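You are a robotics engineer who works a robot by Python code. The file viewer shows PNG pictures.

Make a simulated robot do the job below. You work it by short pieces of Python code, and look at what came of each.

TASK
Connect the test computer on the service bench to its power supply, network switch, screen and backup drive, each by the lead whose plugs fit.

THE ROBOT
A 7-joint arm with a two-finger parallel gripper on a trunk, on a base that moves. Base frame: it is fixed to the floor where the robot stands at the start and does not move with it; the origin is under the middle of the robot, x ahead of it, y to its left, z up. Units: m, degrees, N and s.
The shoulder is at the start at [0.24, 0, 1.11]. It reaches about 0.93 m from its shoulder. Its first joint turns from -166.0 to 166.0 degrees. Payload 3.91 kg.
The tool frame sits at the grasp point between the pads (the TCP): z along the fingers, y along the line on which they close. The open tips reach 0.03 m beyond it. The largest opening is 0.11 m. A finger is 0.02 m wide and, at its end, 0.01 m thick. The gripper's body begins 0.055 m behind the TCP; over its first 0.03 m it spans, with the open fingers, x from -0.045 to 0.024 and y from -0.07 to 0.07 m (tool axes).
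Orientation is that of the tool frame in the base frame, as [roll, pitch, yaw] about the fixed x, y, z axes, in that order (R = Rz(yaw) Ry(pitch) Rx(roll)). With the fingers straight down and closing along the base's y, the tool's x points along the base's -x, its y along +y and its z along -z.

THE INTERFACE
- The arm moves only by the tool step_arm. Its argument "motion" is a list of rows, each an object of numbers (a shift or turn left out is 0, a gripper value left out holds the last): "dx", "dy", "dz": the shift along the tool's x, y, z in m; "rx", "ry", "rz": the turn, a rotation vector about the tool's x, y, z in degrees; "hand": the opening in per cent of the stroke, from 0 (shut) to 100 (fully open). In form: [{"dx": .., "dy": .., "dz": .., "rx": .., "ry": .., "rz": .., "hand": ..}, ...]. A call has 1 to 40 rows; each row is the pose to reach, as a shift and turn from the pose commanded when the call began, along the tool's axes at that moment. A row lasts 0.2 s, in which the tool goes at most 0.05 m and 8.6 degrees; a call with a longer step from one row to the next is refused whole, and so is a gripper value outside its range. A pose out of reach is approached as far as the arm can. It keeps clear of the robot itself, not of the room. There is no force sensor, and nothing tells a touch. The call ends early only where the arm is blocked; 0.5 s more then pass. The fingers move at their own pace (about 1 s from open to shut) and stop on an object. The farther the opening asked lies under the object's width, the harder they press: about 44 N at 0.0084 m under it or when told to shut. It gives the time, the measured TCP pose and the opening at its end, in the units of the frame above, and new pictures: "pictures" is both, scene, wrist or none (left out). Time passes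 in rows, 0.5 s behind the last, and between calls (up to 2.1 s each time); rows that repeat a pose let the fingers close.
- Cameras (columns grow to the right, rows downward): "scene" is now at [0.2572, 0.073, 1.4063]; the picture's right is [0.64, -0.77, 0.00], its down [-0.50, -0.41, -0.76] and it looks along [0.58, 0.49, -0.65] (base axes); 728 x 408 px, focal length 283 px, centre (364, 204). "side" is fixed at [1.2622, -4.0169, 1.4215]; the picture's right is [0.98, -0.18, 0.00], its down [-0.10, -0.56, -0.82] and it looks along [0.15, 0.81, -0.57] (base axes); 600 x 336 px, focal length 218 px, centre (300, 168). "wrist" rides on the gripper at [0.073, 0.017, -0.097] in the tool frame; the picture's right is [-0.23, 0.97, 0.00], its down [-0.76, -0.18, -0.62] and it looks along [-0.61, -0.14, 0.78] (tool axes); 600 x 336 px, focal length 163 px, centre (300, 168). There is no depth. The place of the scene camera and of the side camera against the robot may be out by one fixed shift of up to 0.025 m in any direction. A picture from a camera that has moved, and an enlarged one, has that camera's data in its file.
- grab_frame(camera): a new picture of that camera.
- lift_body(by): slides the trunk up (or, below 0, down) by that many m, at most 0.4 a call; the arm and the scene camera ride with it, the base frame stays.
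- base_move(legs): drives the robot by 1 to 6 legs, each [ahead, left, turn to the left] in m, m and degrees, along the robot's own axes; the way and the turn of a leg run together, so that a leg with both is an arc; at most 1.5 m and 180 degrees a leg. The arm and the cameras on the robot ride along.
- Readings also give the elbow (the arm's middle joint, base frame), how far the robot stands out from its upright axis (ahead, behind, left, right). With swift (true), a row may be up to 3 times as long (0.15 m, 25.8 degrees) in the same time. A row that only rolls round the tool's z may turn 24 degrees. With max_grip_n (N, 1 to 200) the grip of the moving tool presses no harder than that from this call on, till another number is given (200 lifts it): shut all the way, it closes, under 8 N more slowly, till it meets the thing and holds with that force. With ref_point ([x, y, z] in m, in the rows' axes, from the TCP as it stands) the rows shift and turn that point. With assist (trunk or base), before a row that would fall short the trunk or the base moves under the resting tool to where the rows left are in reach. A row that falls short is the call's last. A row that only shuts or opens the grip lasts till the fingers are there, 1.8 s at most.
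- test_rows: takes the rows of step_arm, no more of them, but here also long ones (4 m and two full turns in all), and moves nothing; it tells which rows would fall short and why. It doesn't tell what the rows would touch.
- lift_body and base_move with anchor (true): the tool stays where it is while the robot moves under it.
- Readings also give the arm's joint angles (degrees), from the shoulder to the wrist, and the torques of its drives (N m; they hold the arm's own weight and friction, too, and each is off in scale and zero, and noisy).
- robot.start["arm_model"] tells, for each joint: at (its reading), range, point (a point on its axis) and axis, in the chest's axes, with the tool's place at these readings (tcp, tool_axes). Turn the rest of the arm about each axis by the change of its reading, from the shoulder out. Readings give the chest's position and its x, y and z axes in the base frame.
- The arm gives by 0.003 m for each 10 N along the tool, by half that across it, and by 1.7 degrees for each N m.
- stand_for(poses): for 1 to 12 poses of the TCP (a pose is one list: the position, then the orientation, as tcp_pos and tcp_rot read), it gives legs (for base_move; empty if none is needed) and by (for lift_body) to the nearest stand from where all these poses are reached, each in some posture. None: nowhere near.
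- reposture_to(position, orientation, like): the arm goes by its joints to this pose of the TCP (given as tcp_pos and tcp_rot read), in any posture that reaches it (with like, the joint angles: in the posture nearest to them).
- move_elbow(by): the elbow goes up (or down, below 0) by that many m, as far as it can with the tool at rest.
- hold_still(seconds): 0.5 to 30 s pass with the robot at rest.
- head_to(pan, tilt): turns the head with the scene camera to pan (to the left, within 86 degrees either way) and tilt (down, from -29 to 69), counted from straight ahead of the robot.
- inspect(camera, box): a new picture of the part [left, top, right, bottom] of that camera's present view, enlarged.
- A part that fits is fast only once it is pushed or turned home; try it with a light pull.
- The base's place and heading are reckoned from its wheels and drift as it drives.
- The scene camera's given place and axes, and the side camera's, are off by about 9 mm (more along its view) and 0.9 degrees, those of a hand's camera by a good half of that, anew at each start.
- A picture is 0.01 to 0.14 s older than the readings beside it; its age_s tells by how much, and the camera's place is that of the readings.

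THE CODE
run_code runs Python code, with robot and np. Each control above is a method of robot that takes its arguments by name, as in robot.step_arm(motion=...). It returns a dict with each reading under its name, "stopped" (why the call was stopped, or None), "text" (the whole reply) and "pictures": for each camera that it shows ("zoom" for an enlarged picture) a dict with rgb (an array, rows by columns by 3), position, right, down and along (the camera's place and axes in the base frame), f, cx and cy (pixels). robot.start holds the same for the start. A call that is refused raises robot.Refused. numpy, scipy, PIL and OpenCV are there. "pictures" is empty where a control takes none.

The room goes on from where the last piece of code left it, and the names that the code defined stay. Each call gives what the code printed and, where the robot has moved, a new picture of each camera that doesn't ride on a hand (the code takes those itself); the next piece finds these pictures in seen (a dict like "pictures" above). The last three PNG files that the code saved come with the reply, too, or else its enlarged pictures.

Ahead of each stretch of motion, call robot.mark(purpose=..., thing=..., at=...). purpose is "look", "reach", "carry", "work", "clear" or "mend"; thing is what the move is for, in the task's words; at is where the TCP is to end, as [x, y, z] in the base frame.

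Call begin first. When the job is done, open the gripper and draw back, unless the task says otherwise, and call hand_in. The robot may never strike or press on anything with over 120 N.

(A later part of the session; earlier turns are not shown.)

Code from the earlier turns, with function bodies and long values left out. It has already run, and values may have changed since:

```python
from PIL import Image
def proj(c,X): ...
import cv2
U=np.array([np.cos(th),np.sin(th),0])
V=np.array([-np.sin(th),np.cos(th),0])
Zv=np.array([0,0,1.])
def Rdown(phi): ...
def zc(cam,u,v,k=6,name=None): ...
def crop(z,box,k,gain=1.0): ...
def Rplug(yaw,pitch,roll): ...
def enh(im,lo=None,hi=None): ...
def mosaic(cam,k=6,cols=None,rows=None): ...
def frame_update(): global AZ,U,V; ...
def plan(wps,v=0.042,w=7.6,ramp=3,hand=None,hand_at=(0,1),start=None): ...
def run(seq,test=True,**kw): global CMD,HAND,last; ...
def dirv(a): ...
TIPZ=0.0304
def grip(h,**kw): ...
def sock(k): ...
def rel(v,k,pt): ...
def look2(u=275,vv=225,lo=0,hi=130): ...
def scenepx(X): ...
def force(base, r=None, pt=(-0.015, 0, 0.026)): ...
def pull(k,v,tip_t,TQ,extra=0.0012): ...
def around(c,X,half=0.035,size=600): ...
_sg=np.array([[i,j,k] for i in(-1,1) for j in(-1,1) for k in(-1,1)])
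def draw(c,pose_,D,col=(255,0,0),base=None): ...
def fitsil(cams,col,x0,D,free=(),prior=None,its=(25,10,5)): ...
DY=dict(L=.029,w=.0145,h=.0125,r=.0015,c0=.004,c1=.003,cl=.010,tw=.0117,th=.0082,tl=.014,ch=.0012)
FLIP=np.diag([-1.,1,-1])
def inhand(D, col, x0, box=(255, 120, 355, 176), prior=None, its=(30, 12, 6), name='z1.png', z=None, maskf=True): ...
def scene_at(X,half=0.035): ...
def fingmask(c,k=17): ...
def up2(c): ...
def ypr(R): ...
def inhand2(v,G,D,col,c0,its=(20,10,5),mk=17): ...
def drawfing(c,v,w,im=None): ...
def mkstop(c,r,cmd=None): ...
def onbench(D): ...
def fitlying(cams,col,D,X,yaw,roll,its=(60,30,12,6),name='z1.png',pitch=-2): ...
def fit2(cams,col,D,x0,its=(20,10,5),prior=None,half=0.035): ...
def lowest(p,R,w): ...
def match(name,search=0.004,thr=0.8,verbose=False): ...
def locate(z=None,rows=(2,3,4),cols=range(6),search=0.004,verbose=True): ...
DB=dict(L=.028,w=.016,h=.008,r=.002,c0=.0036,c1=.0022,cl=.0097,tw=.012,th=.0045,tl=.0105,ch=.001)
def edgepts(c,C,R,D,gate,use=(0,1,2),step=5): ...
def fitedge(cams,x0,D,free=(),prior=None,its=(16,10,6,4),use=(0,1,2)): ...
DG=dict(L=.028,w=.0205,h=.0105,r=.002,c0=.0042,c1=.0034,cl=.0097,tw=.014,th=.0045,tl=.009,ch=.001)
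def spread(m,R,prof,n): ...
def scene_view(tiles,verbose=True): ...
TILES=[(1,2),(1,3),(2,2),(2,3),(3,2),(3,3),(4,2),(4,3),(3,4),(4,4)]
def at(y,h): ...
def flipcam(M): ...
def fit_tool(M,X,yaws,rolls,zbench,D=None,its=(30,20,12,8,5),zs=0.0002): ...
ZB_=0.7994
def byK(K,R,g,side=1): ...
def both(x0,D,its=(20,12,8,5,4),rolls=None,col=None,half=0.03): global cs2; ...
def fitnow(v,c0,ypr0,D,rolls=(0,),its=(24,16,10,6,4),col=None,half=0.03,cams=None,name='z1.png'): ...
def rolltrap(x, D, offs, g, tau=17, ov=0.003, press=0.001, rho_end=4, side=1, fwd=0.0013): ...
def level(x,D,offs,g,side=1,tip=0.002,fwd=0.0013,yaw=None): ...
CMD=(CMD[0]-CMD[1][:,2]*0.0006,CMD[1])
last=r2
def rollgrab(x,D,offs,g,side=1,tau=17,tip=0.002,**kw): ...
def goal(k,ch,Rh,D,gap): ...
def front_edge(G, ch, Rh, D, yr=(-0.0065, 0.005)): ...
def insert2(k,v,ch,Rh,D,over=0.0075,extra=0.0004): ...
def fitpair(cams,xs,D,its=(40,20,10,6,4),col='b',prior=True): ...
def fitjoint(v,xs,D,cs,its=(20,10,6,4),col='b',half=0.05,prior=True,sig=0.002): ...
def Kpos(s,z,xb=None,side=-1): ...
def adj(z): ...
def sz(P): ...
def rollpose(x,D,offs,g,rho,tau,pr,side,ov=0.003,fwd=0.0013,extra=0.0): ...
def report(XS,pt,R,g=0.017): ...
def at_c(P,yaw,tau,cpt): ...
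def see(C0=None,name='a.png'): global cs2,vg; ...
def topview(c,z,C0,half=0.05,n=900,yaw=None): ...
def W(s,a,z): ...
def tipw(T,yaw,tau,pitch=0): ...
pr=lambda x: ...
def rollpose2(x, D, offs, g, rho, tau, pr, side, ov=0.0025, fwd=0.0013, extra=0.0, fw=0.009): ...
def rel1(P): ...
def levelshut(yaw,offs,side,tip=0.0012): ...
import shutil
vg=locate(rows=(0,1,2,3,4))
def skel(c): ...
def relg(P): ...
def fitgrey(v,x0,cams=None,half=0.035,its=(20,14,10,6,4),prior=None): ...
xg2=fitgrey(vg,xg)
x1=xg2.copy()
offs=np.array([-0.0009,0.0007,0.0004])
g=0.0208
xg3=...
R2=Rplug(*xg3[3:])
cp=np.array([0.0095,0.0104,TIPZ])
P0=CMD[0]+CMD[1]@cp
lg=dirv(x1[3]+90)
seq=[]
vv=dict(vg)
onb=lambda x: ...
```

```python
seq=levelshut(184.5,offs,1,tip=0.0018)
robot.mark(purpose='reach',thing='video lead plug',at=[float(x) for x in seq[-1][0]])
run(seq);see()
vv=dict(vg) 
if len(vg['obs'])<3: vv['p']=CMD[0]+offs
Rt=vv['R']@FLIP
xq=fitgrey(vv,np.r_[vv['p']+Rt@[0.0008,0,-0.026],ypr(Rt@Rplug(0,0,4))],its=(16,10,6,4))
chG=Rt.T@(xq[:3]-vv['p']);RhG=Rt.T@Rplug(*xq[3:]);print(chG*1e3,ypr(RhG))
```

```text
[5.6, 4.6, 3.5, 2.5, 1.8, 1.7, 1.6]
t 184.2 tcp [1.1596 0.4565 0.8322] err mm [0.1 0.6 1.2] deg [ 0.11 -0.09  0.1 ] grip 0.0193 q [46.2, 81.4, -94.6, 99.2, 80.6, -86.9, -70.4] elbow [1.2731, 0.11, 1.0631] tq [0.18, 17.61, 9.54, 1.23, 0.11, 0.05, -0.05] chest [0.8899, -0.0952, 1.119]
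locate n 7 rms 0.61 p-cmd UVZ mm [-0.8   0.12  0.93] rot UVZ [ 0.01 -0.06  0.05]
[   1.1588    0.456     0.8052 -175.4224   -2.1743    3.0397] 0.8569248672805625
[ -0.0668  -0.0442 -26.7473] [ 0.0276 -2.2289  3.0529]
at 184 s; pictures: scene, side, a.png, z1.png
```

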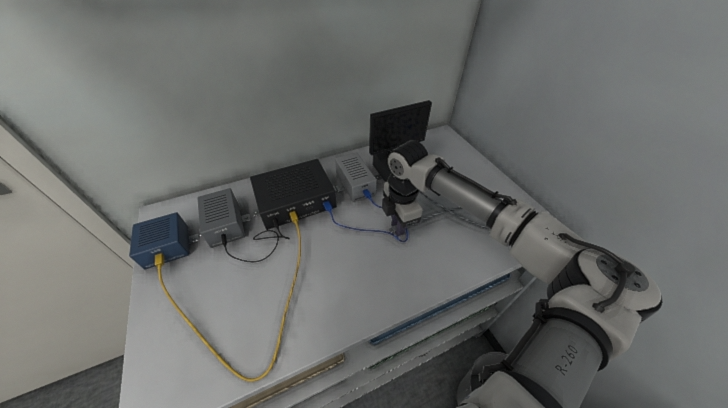

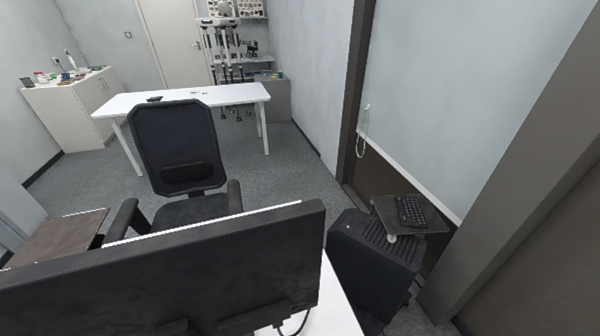

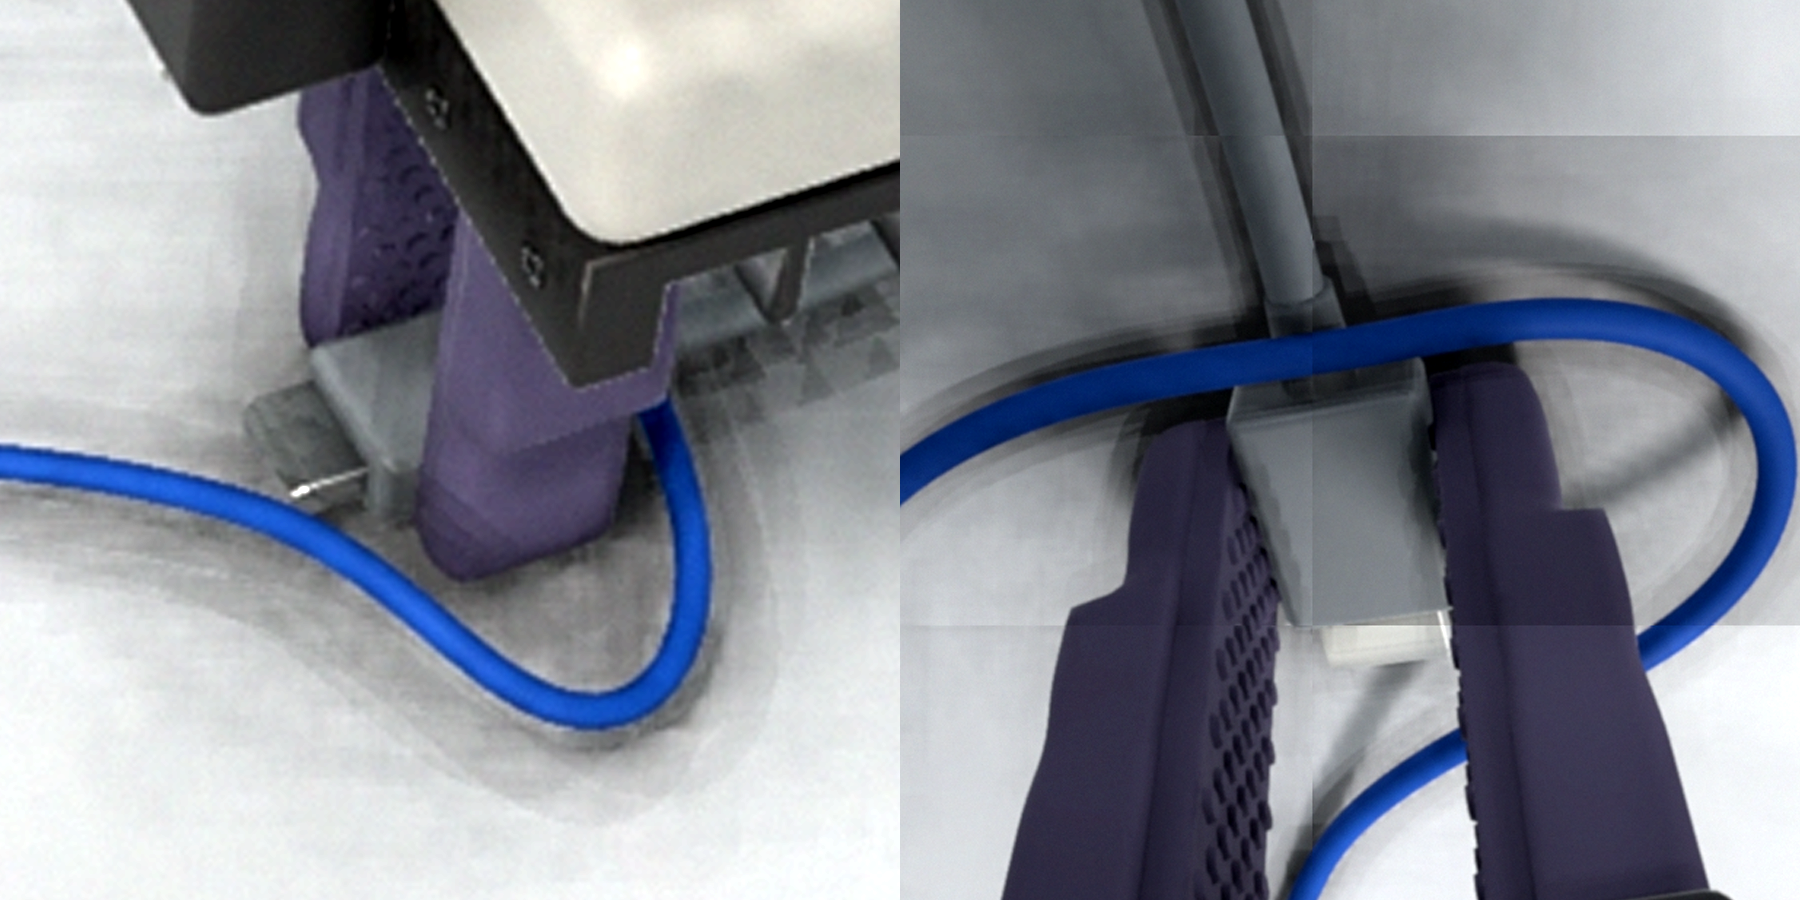

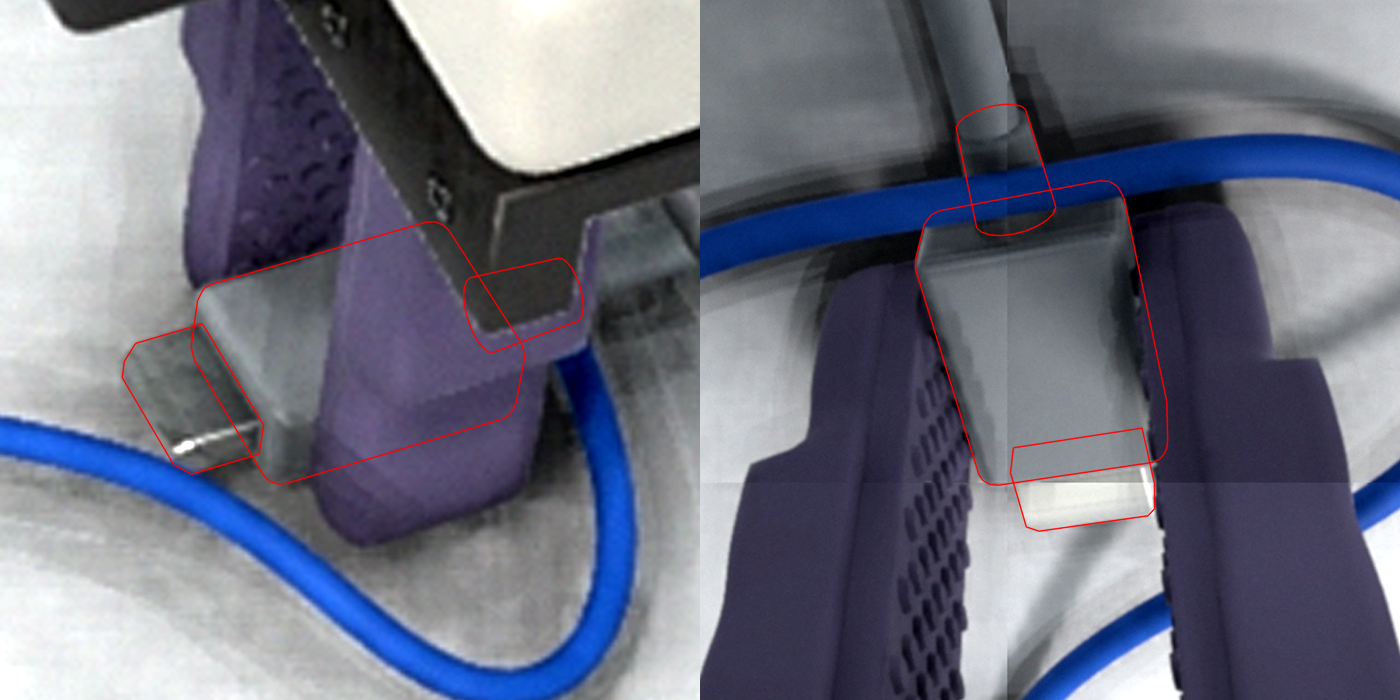

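```python
pre,Rg,tip_t=goal('pcVID',chG,RhG,DG,0.004);pre=pre+0.0010*U;print(pre,ypr(Rg@FLIP))
wps=[(np.array([1.153,0.459,0.85]),Rdown(182)),(np.array([1.11,0.475,0.875]),Rdown(168)),(np.array([1.06,0.485,0.888]),Rdown(150))]
robot.mark(purpose='carry',thing='video lead plug to the test computer',at=[float(x) for x in pre])
run(plan(wps,v=0.02,w=6,ramp=2))
Wm=mosaic('wrist',3);Image.fromarray(Wm['rgb']).save('a.png')
z=zc('scene',360,220,k=3);Image.fromarray(enh(crop(z,[0,0,728,408],2))).save('b.png')
```

```text
[0.9507 0.5405 0.8619] [97.4384  2.2243 -3.0563]
t 186.2 tcp [1.06   0.4853 0.8878] err mm [-0.   0.3 -0.2] deg [ 0.31 -0.06  0.1 ] grip 0.0193 q [35.5, 84.1, -88.7, 102.1, 84.3, -92.4, -23.0] elbow [1.2513, 0.1789, 1.0797] tq [0.42, 17.53, 9.5, 1.21, 0.12, 0.02, 0.0] chest [0.8901, -0.0956, 1.1178]
at 186 s; pictures: scene, side, a.png, b.png
```

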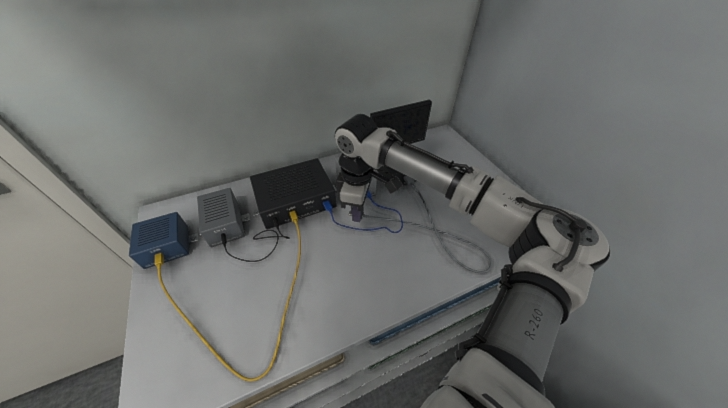

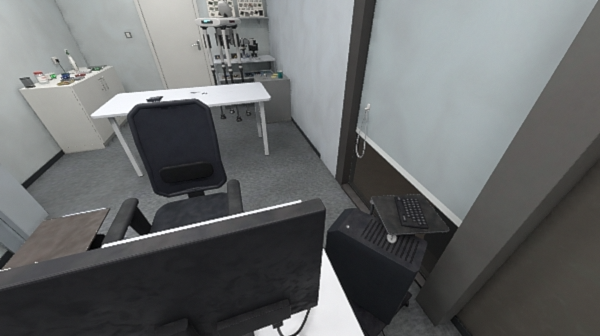

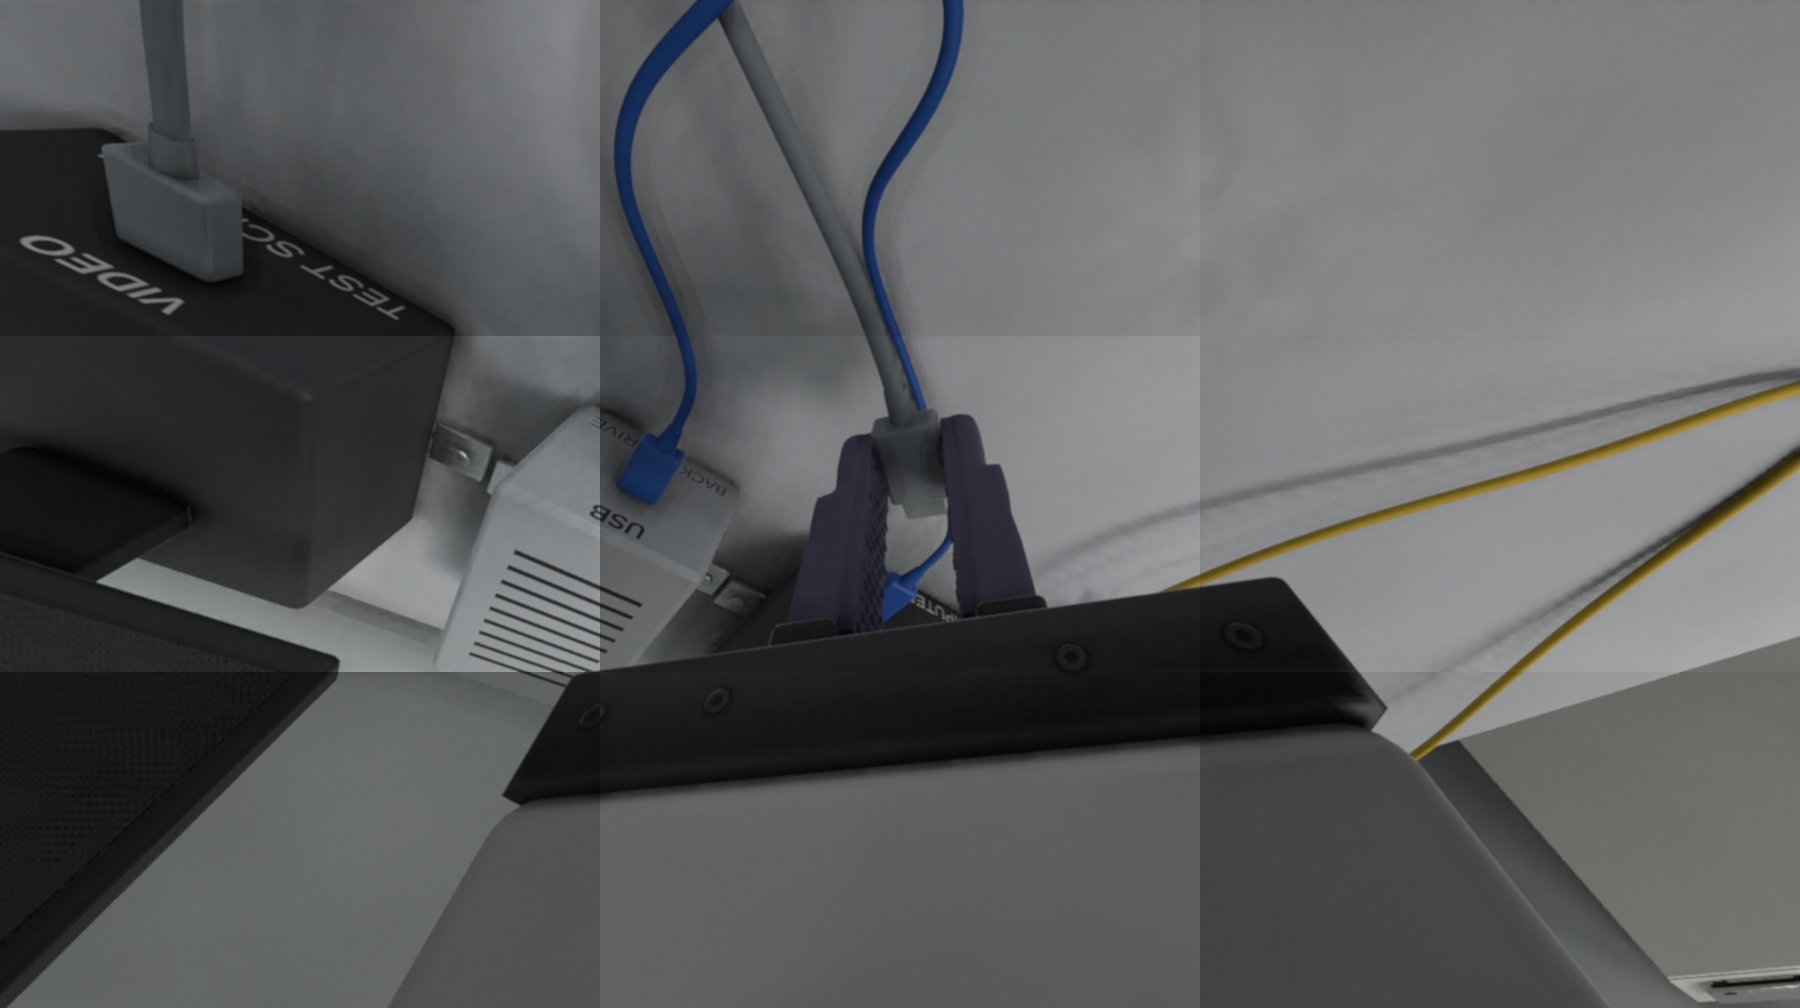

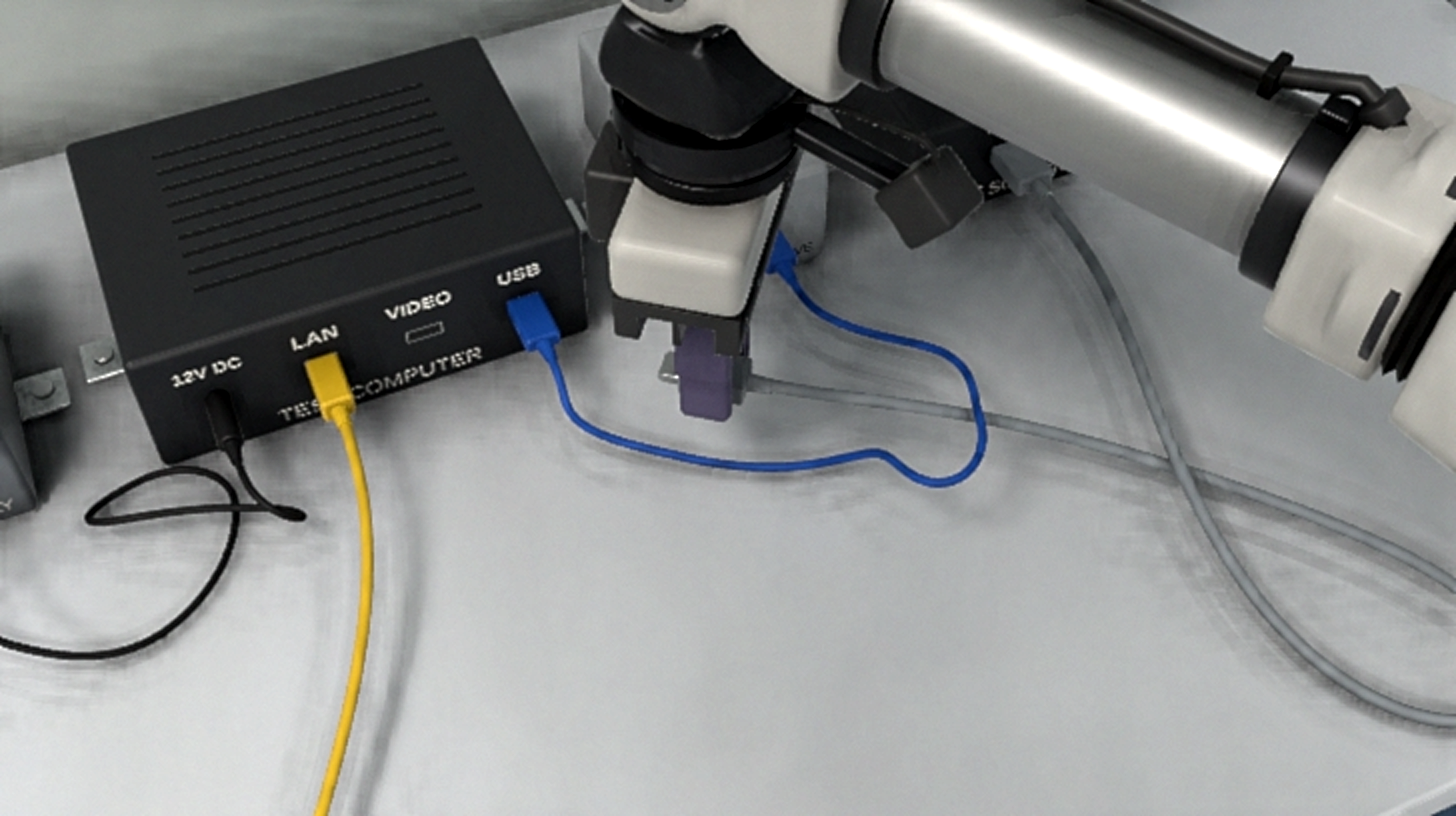

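```python
wps=[(np.array([1.005,0.492,0.892]),Rdown(126)),(pre-V*0.036+Zv*0.02+U*0.006,Rplug(103,1.5,-2)@FLIP),(pre-V*0.014+Zv*0.002,Rg),(pre,Rg)]
seq=plan(wps,v=0.018,w=6)
run(seq);TQ0=np.array(last['joint torques'])
cs2=scene_view(TILES);v=locate()
G3,z_=look2(*scenepx(sock('pcVID')-V*0.015),hi=150);shutil.copy('z1.png','a.png')
Rt=v['R']@FLIP
xq=fitgrey(v,np.r_[v['p']+Rt@chG,ypr(Rt@RhG)],its=(12,8,5,4),half=0.03)
ch2=Rt.T@(xq[:3]-v['p']);Rh2=Rt.T@Rplug(*xq[3:]);print(ch2*1e3,ypr(Rh2))
print(front_edge(G3,ch2,Rh2,DG));print(rel(v,'pcVID',goal('pcVID',ch2,Rh2,DG,0)[2])*1e3)
```

```text
t 189.3 tcp [0.9509 0.5401 0.86  ] err mm [ 0.2 -0.4 -1.9] deg [ 0.23 -0.01  0.36] grip 0.0192 q [16.1, 82.0, -89.2, 90.7, 80.7, -94.4, 37.3] elbow [1.1695, 0.2647, 1.0651] tq [0.37, 19.18, 9.65, 1.69, 0.06, 0.03, 0.05] chest [0.8899, -0.0953, 1.1159]
scene n 22 [-0.23  0.09  5.51] [ 0.007  0.01  -0.004] rms 0.09
locate n 13 rms 0.13 p-cmd UVZ mm [-1.14 -0.96  0.12] rot UVZ [ 0.24 -0.21  0.27]
[ 0.9513  0.5389  0.8358 98.0394 -0.0499  0.5256] 1.0894483780295243
[  0.1519  -0.0476 -26.2931] [ 0.2249 -2.0537  3.785 ]
(np.float64(0.2577501702878074), np.float64(-0.1157213859126853), np.float64(0.040430428976273663))
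[-0.2432 -4.613   0.5858]
at 192 s; pictures: scene, side, a.png, z1.png
```

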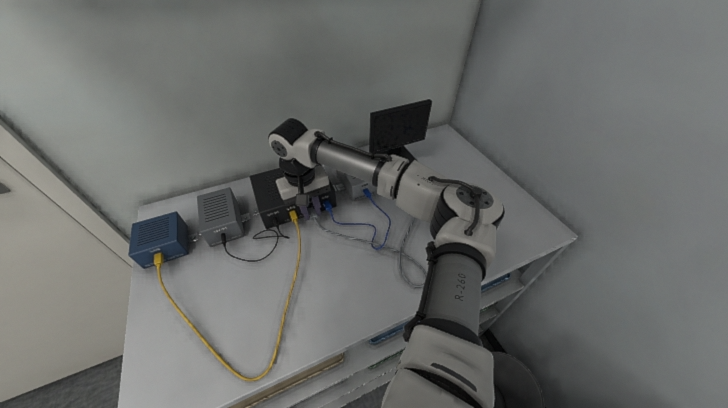

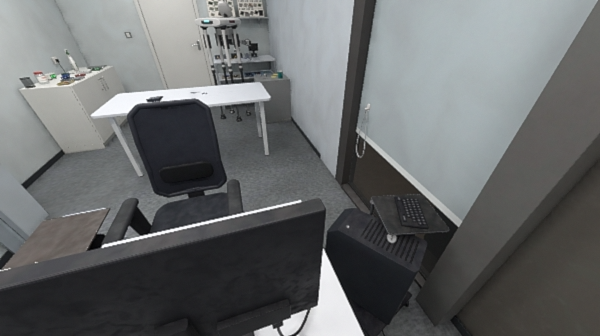

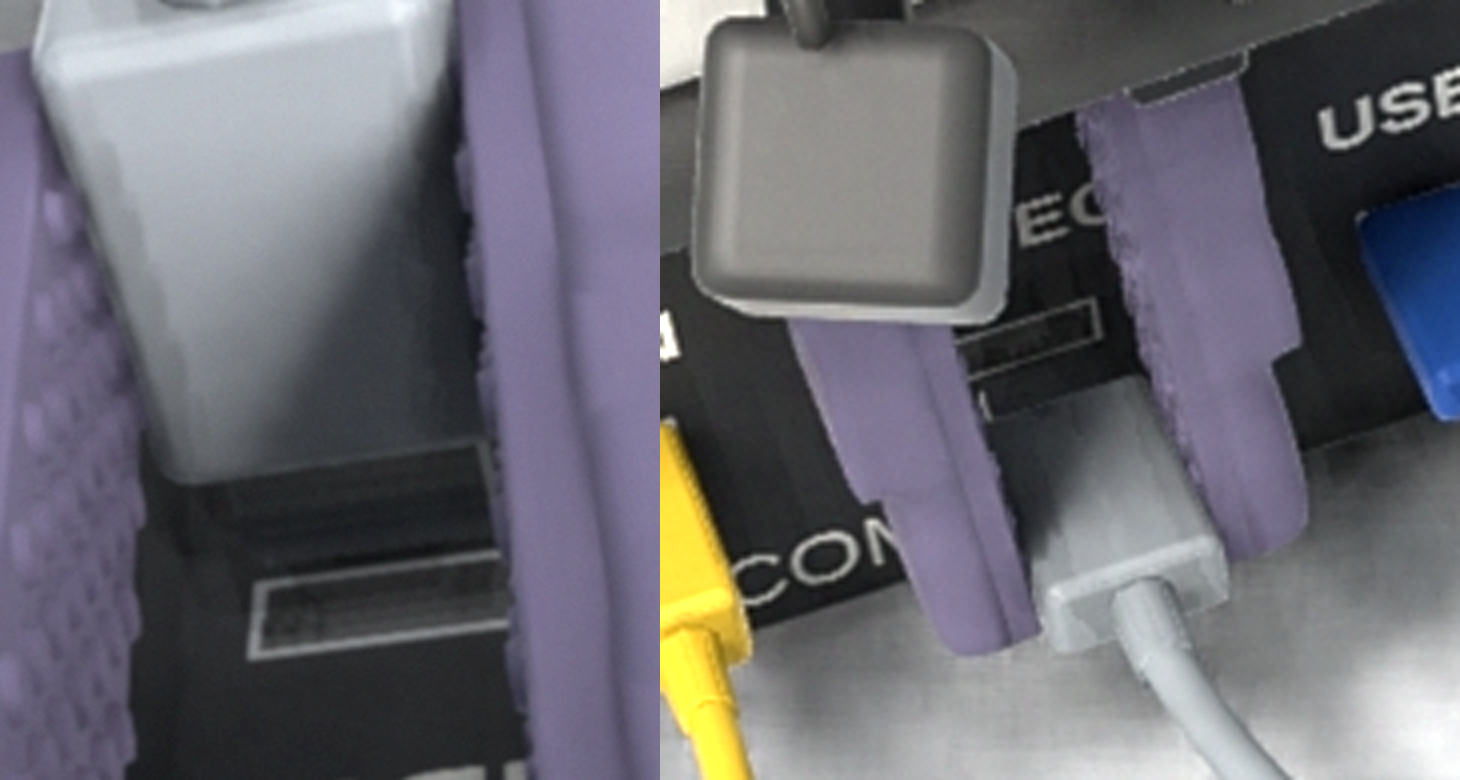

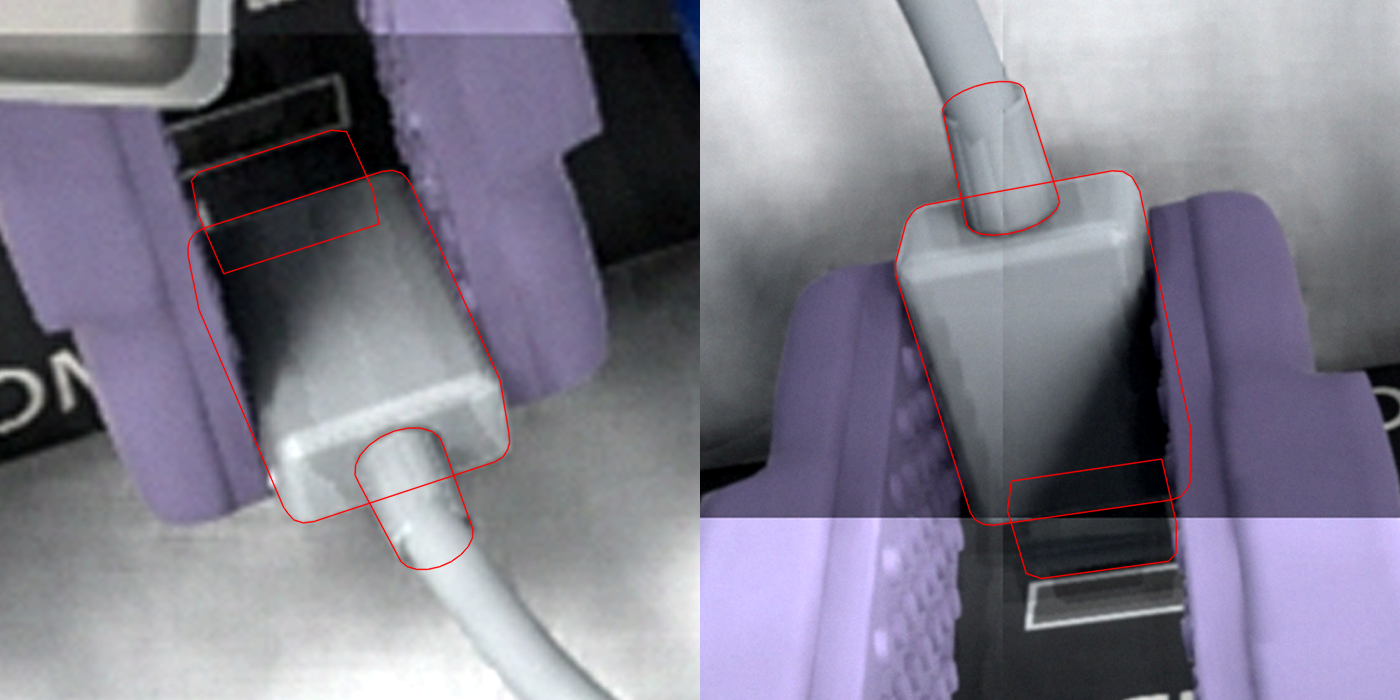

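```python
tip_t=goal('pcVID',ch2,Rh2,DG,0)[2];p0,R0=CMD;pc_=p0+U*0.0001-Zv*0.0005
robot.mark(purpose='work',thing='video lead plug into the test computer',at=[float(x) for x in p0+V*0.014])
run([(pc_+V*0.001*k,R0,None) for k in (1.5,3.2,5,6.8,8.6)])
v=locate();d=rel(v,'pcVID',tip_t);print(d*1e3,force(TQ0))
if d[1]>0.002:
    run(plan([(CMD[0]+V*(0.0094-d[1]+0.0072+(v['p']-CMD[0])@V),R0)],v=0.0035,ramp=1));print('force',force(TQ0))
    v=locate();d=rel(v,'pcVID',tip_t);print(d*1e3)
G3,z_=look2(*scenepx(sock('pcVID')-V*0.015),hi=150)
```

```text
t 193.6 tcp [0.9501 0.5471 0.8623] err mm [ 0.4 -2.   0.9] deg [-0.07 -0.05  0.26] grip 0.0192 q [15.0, 82.2, -89.7, 88.6, 81.0, -93.9, 36.4] elbow [1.1621, 0.2686, 1.0705] tq [-0.53, 19.7, 10.57, 0.38, -0.52, 0.75, -0.01] chest [0.889, -0.0955, 1.1188]
locate n 13 rms 0.17 p-cmd UVZ mm [-0.66 -2.5   0.49] rot UVZ [-0.03 -0.21  0.23]
[0.3551 2.3256 0.3572] [ 0.1  4.1 -0.2]
t 194.6 tcp [0.9489 0.554  0.8616] err mm [ 0.8 -6.7  0.2] deg [-1.1   0.11 -0.05] grip 0.0192 q [13.4, 82.1, -89.3, 85.4, 81.7, -94.5, 35.1] elbow [1.1536, 0.2766, 1.068] tq [-1.85, 21.3, 12.49, -1.57, -2.48, 3.48, 0.01] chest [0.8898, -0.0964, 1.1188]
force [ 0.4 18.6 -2.8]
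locate n 10 rms 0.24 p-cmd UVZ mm [-0.87 -6.88  0.61] rot UVZ [-1.01  0.17 -0.01]
[0.0616 9.2615 0.0894]
at 195 s; pictures: scene, side, z1.png
```

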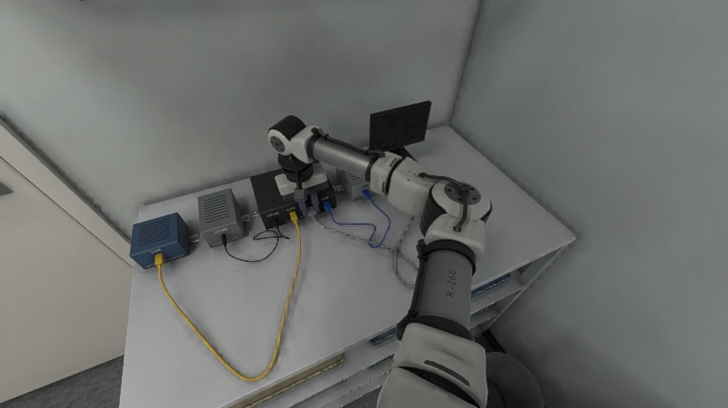

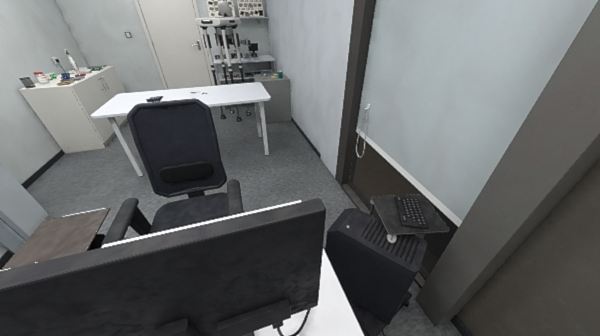

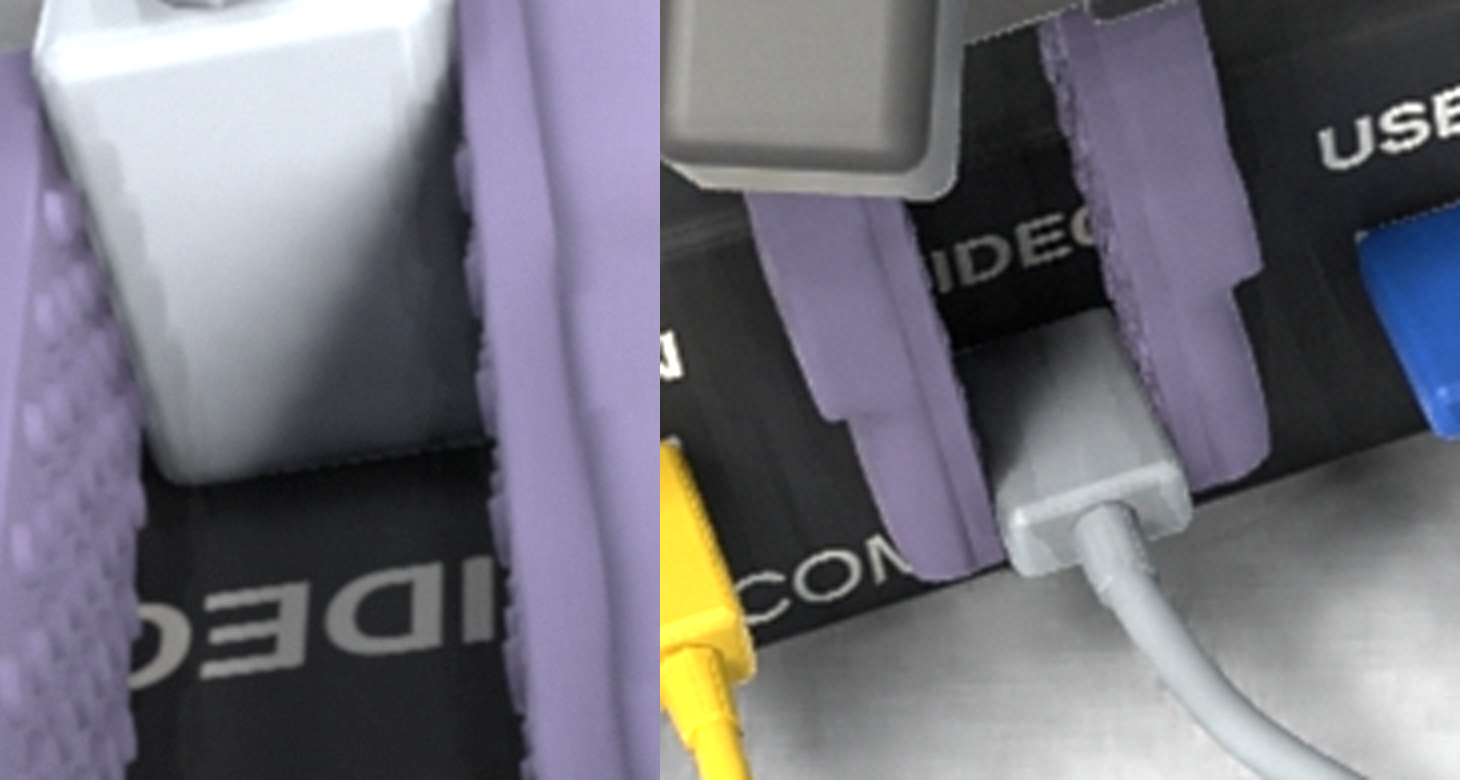

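```python
robot.mark(purpose='work',thing='video lead plug, light pull',at=[float(x) for x in v['p']])
v2=pull('pcVID',v,tip_t,TQ0)
if rel(v2,'pcVID',tip_t)[1]>0.0089:
    p0,R0=CMD;end=np.array([1.27,0.31,1.02])
    robot.mark(purpose='clear',thing='video lead plug',at=[float(x) for x in end])
    grip(25)
    wps=[(p0+Zv*0.03-V*0.006,R0),(p0+Zv*0.075-V*0.04+U*0.01,Rdown(AZ-2)),(np.array([1.10,0.40,1.0]),Rdown(85)),(end,Rdown(70))]
    run(plan(wps,v=0.035,w=6,hand=70,hand_at=(0.4,0.9)))
    Sm=mosaic('scene',3);Image.fromarray(Sm['rgb'][250:1224,300:1900]).save('a.png')
```

```text
t 195.5 tcp [0.9489 0.5535 0.8613] err mm [-0.3  0.8 -0.1] deg [ 0.1   0.17 -0.04] grip 0.0191 q [14.3, 82.0, -89.2, 87.1, 80.8, -93.9, 35.9] elbow [1.1584, 0.2716, 1.0662] tq [0.67, 18.27, 9.3, 1.88, 0.47, -0.37, 0.06] chest [0.89, -0.0946, 1.1183]
force [-0.3 -2.4 -0.3]
locate n 10 rms 0.23 p-cmd UVZ mm [-0.92  0.72  0.27] rot UVZ [ 0.11  0.09 -0.06]
before [0.0616 9.2615 0.0894] after [0.0676 9.2988 0.1822]
t 196.5 tcp [0.9496 0.5528 0.8617] err mm [0.4 0.1 0.3] deg [ 0.2   0.18 -0.14] grip 0.027 q [14.5, 81.9, -89.2, 87.3, 80.7, -93.8, 36.0] elbow [1.1615, 0.274, 1.0695] tq [-0.05, 19.34, 9.44, 1.1, 0.09, -0.04, 0.02] chest [0.8901, -0.0951, 1.1184]
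t 200.1 tcp [1.2707 0.3103 1.0201] err mm [0.7 0.3 0.1] deg [-0.06  0.13 -0.1 ] grip 0.0772 q [68.9, 84.2, -70.3, 109.9, 91.3, -110.5, 30.9] elbow [1.2991, -0.0284, 1.0989] tq [-0.18, 16.63, 8.58, 0.81, 0.06, -0.03, -0.03] chest [0.8897, -0.0961, 1.123]
at 200 s; pictures: scene, side, a.png
```

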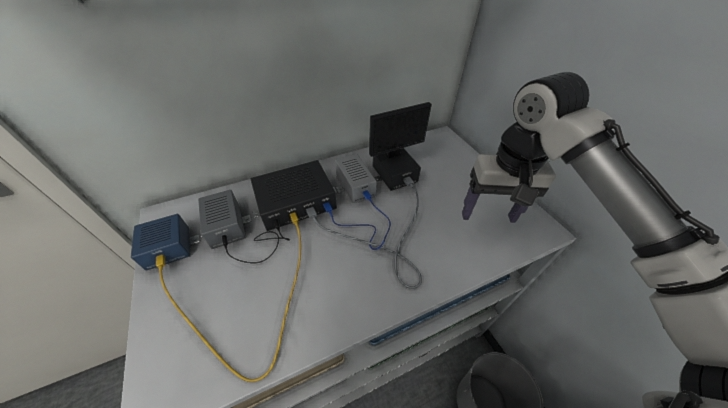

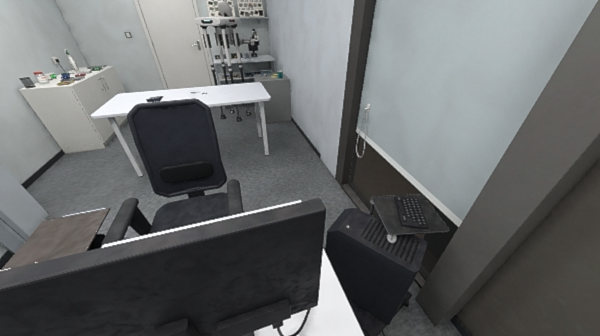

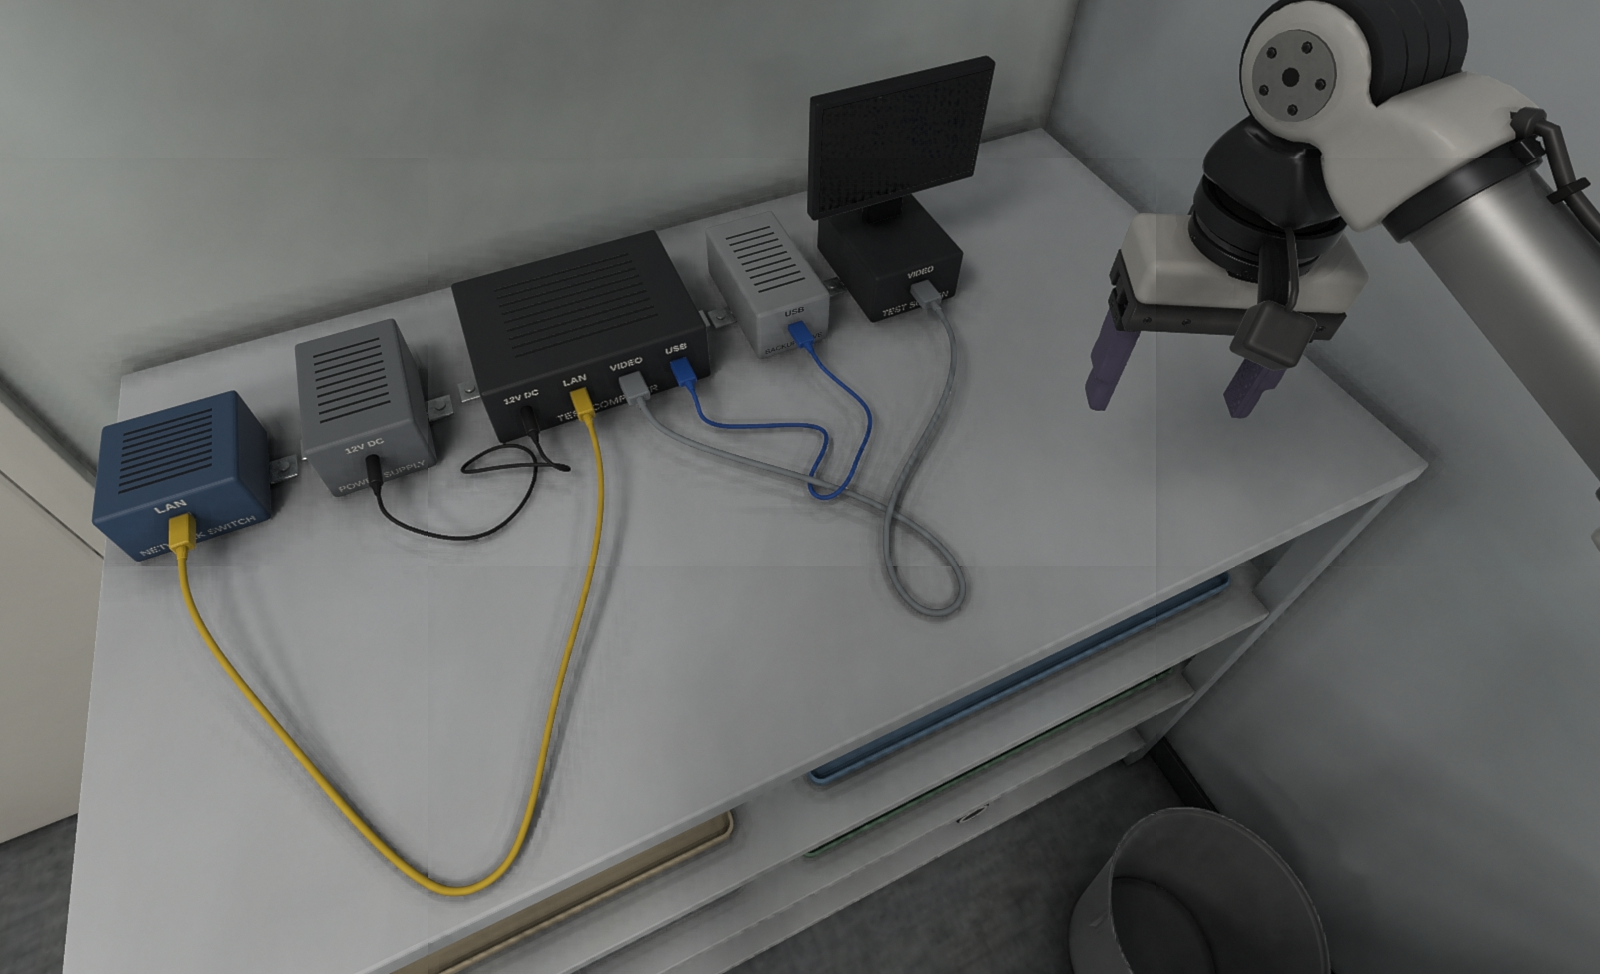

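```python
cs2=scene_view(TILES+[(0,3),(1,4)],True)
ims=[]
for k,D in (('sw',DY),('ps',None),('pc12',None),('pcLAN',DY),('pcVID',DG),('pcUSB',DB),('dr',DB),('sc',DG)):
    c_=around(cs2,sock(k)-V*0.012,0.028,450)
    if D is None: im=enh(c_['rgb'],0,110).copy();uv=proj(c_,sock(k));cv2.circle(im,(int(uv[0]),int(uv[1])),3,(255,0,0),-1)
    else:
        Cs=sock(k)-V*(D['L']/2-0.0003);im=draw(c_,(Cs,Rplug(AZ,0,0)),{**D,'tl':0.0017})
        if D is not DG:
            x_,_,rms=fitsil([c_],'y' if D is DY else 'b',np.r_[Cs,AZ,0,0],D,prior=lambda x:np.repeat([(x[2]-Cs[2])/0.0001,x[4]/0.5,x[5]/1],10),its=(10,6,4))
        else:
            x_,_,rms=fitedge([fingmask(c_)],np.r_[Cs,AZ,0,0],D,prior=lambda x:np.repeat([(x[2]-Cs[2])/0.0001,x[4]/0.5,x[5]/1],10),its=(10,6,4),use=(0,1))
        d=x_[:3]-Cs;print(k,'off seat mm U,V',np.round([d@U*1e3,d@V*1e3],2),'yaw',round(x_[3]-AZ,1),'rms %.2f'%rms)
    cv2.putText(im,k,(5,20),0,0.7,(255,255,0),2);ims.append(im)
Image.fromarray(np.vstack([np.hstack(ims[:4]),np.hstack(ims[4:])])).save('a.png')
```

```text
scene n 31 [-0.31 -0.02 13.83] [ 0.008  0.018 -0.003] rms 0.08
sw off seat mm U,V [ 0.14 -0.5 ] yaw 0.9 rms 0.86
pcLAN off seat mm U,V [0.07 0.05] yaw -0.4 rms 0.88
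pcVID off seat mm U,V [ 0.48 -0.26] yaw 1.2 rms 0.41
pcUSB off seat mm U,V [0.15 0.09] yaw -0.2 rms 0.61
dr off seat mm U,V [ 0.04 -0.03] yaw -0.3 rms 0.84
sc off seat mm U,V [-0.06 -0.14] yaw -0.4 rms 0.34
at 200 s; pictures: a.png
```

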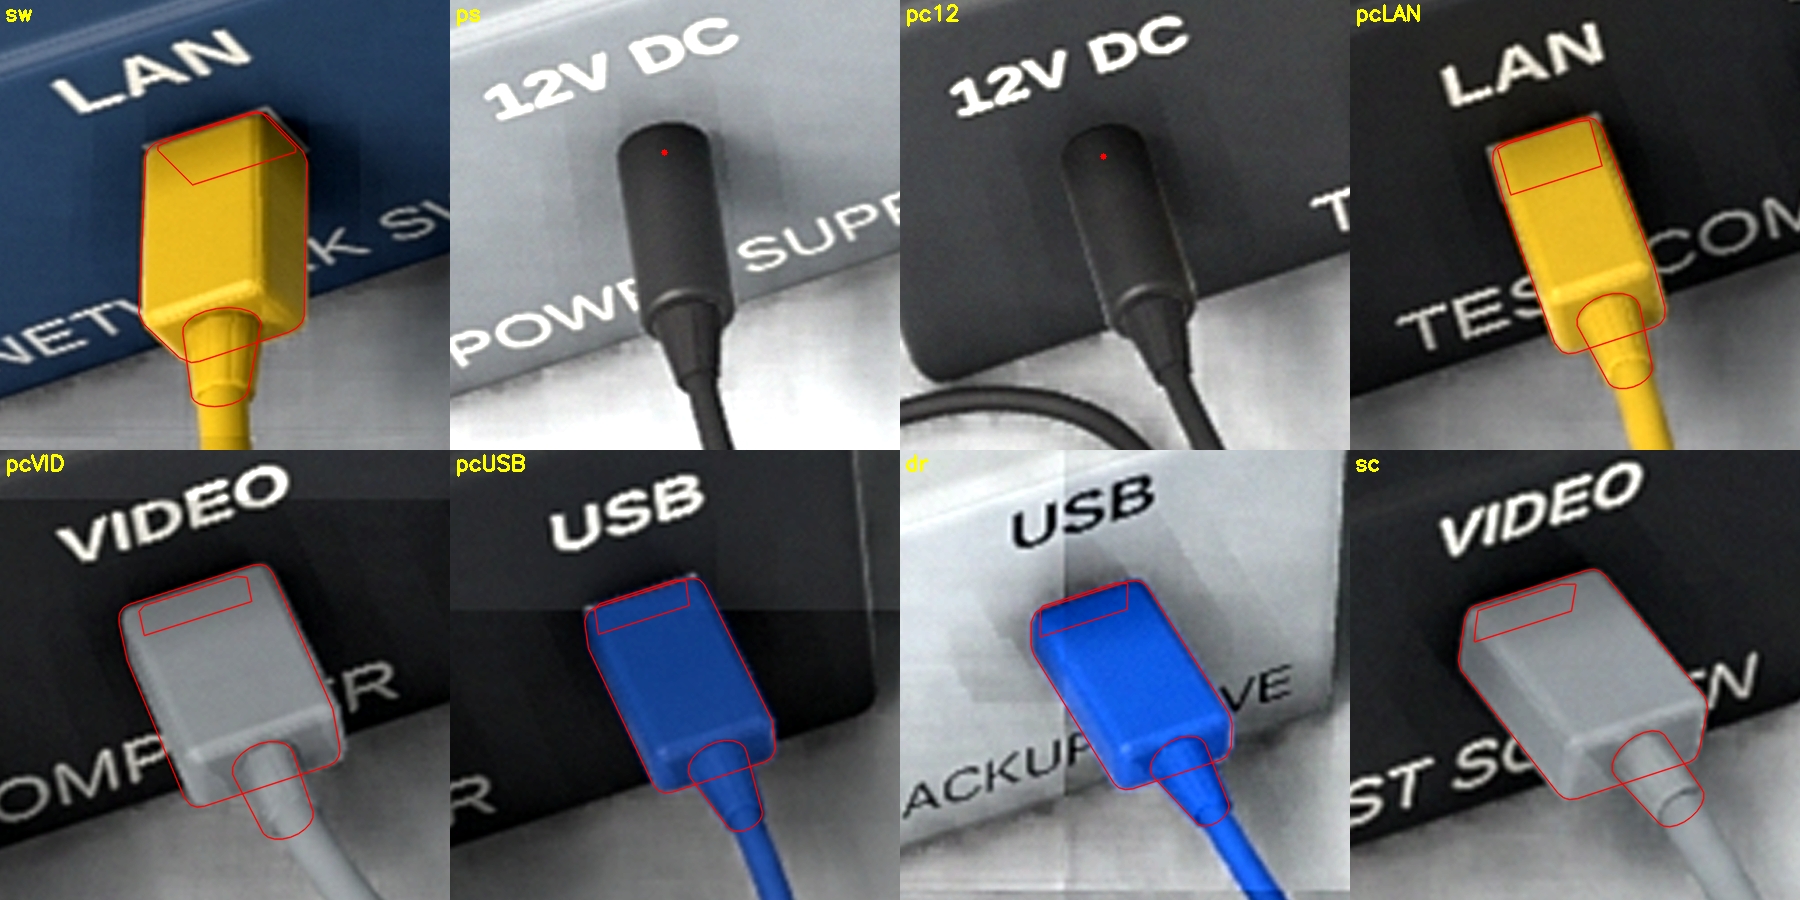

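Request:
hand_in()

```text
Handed in.
```

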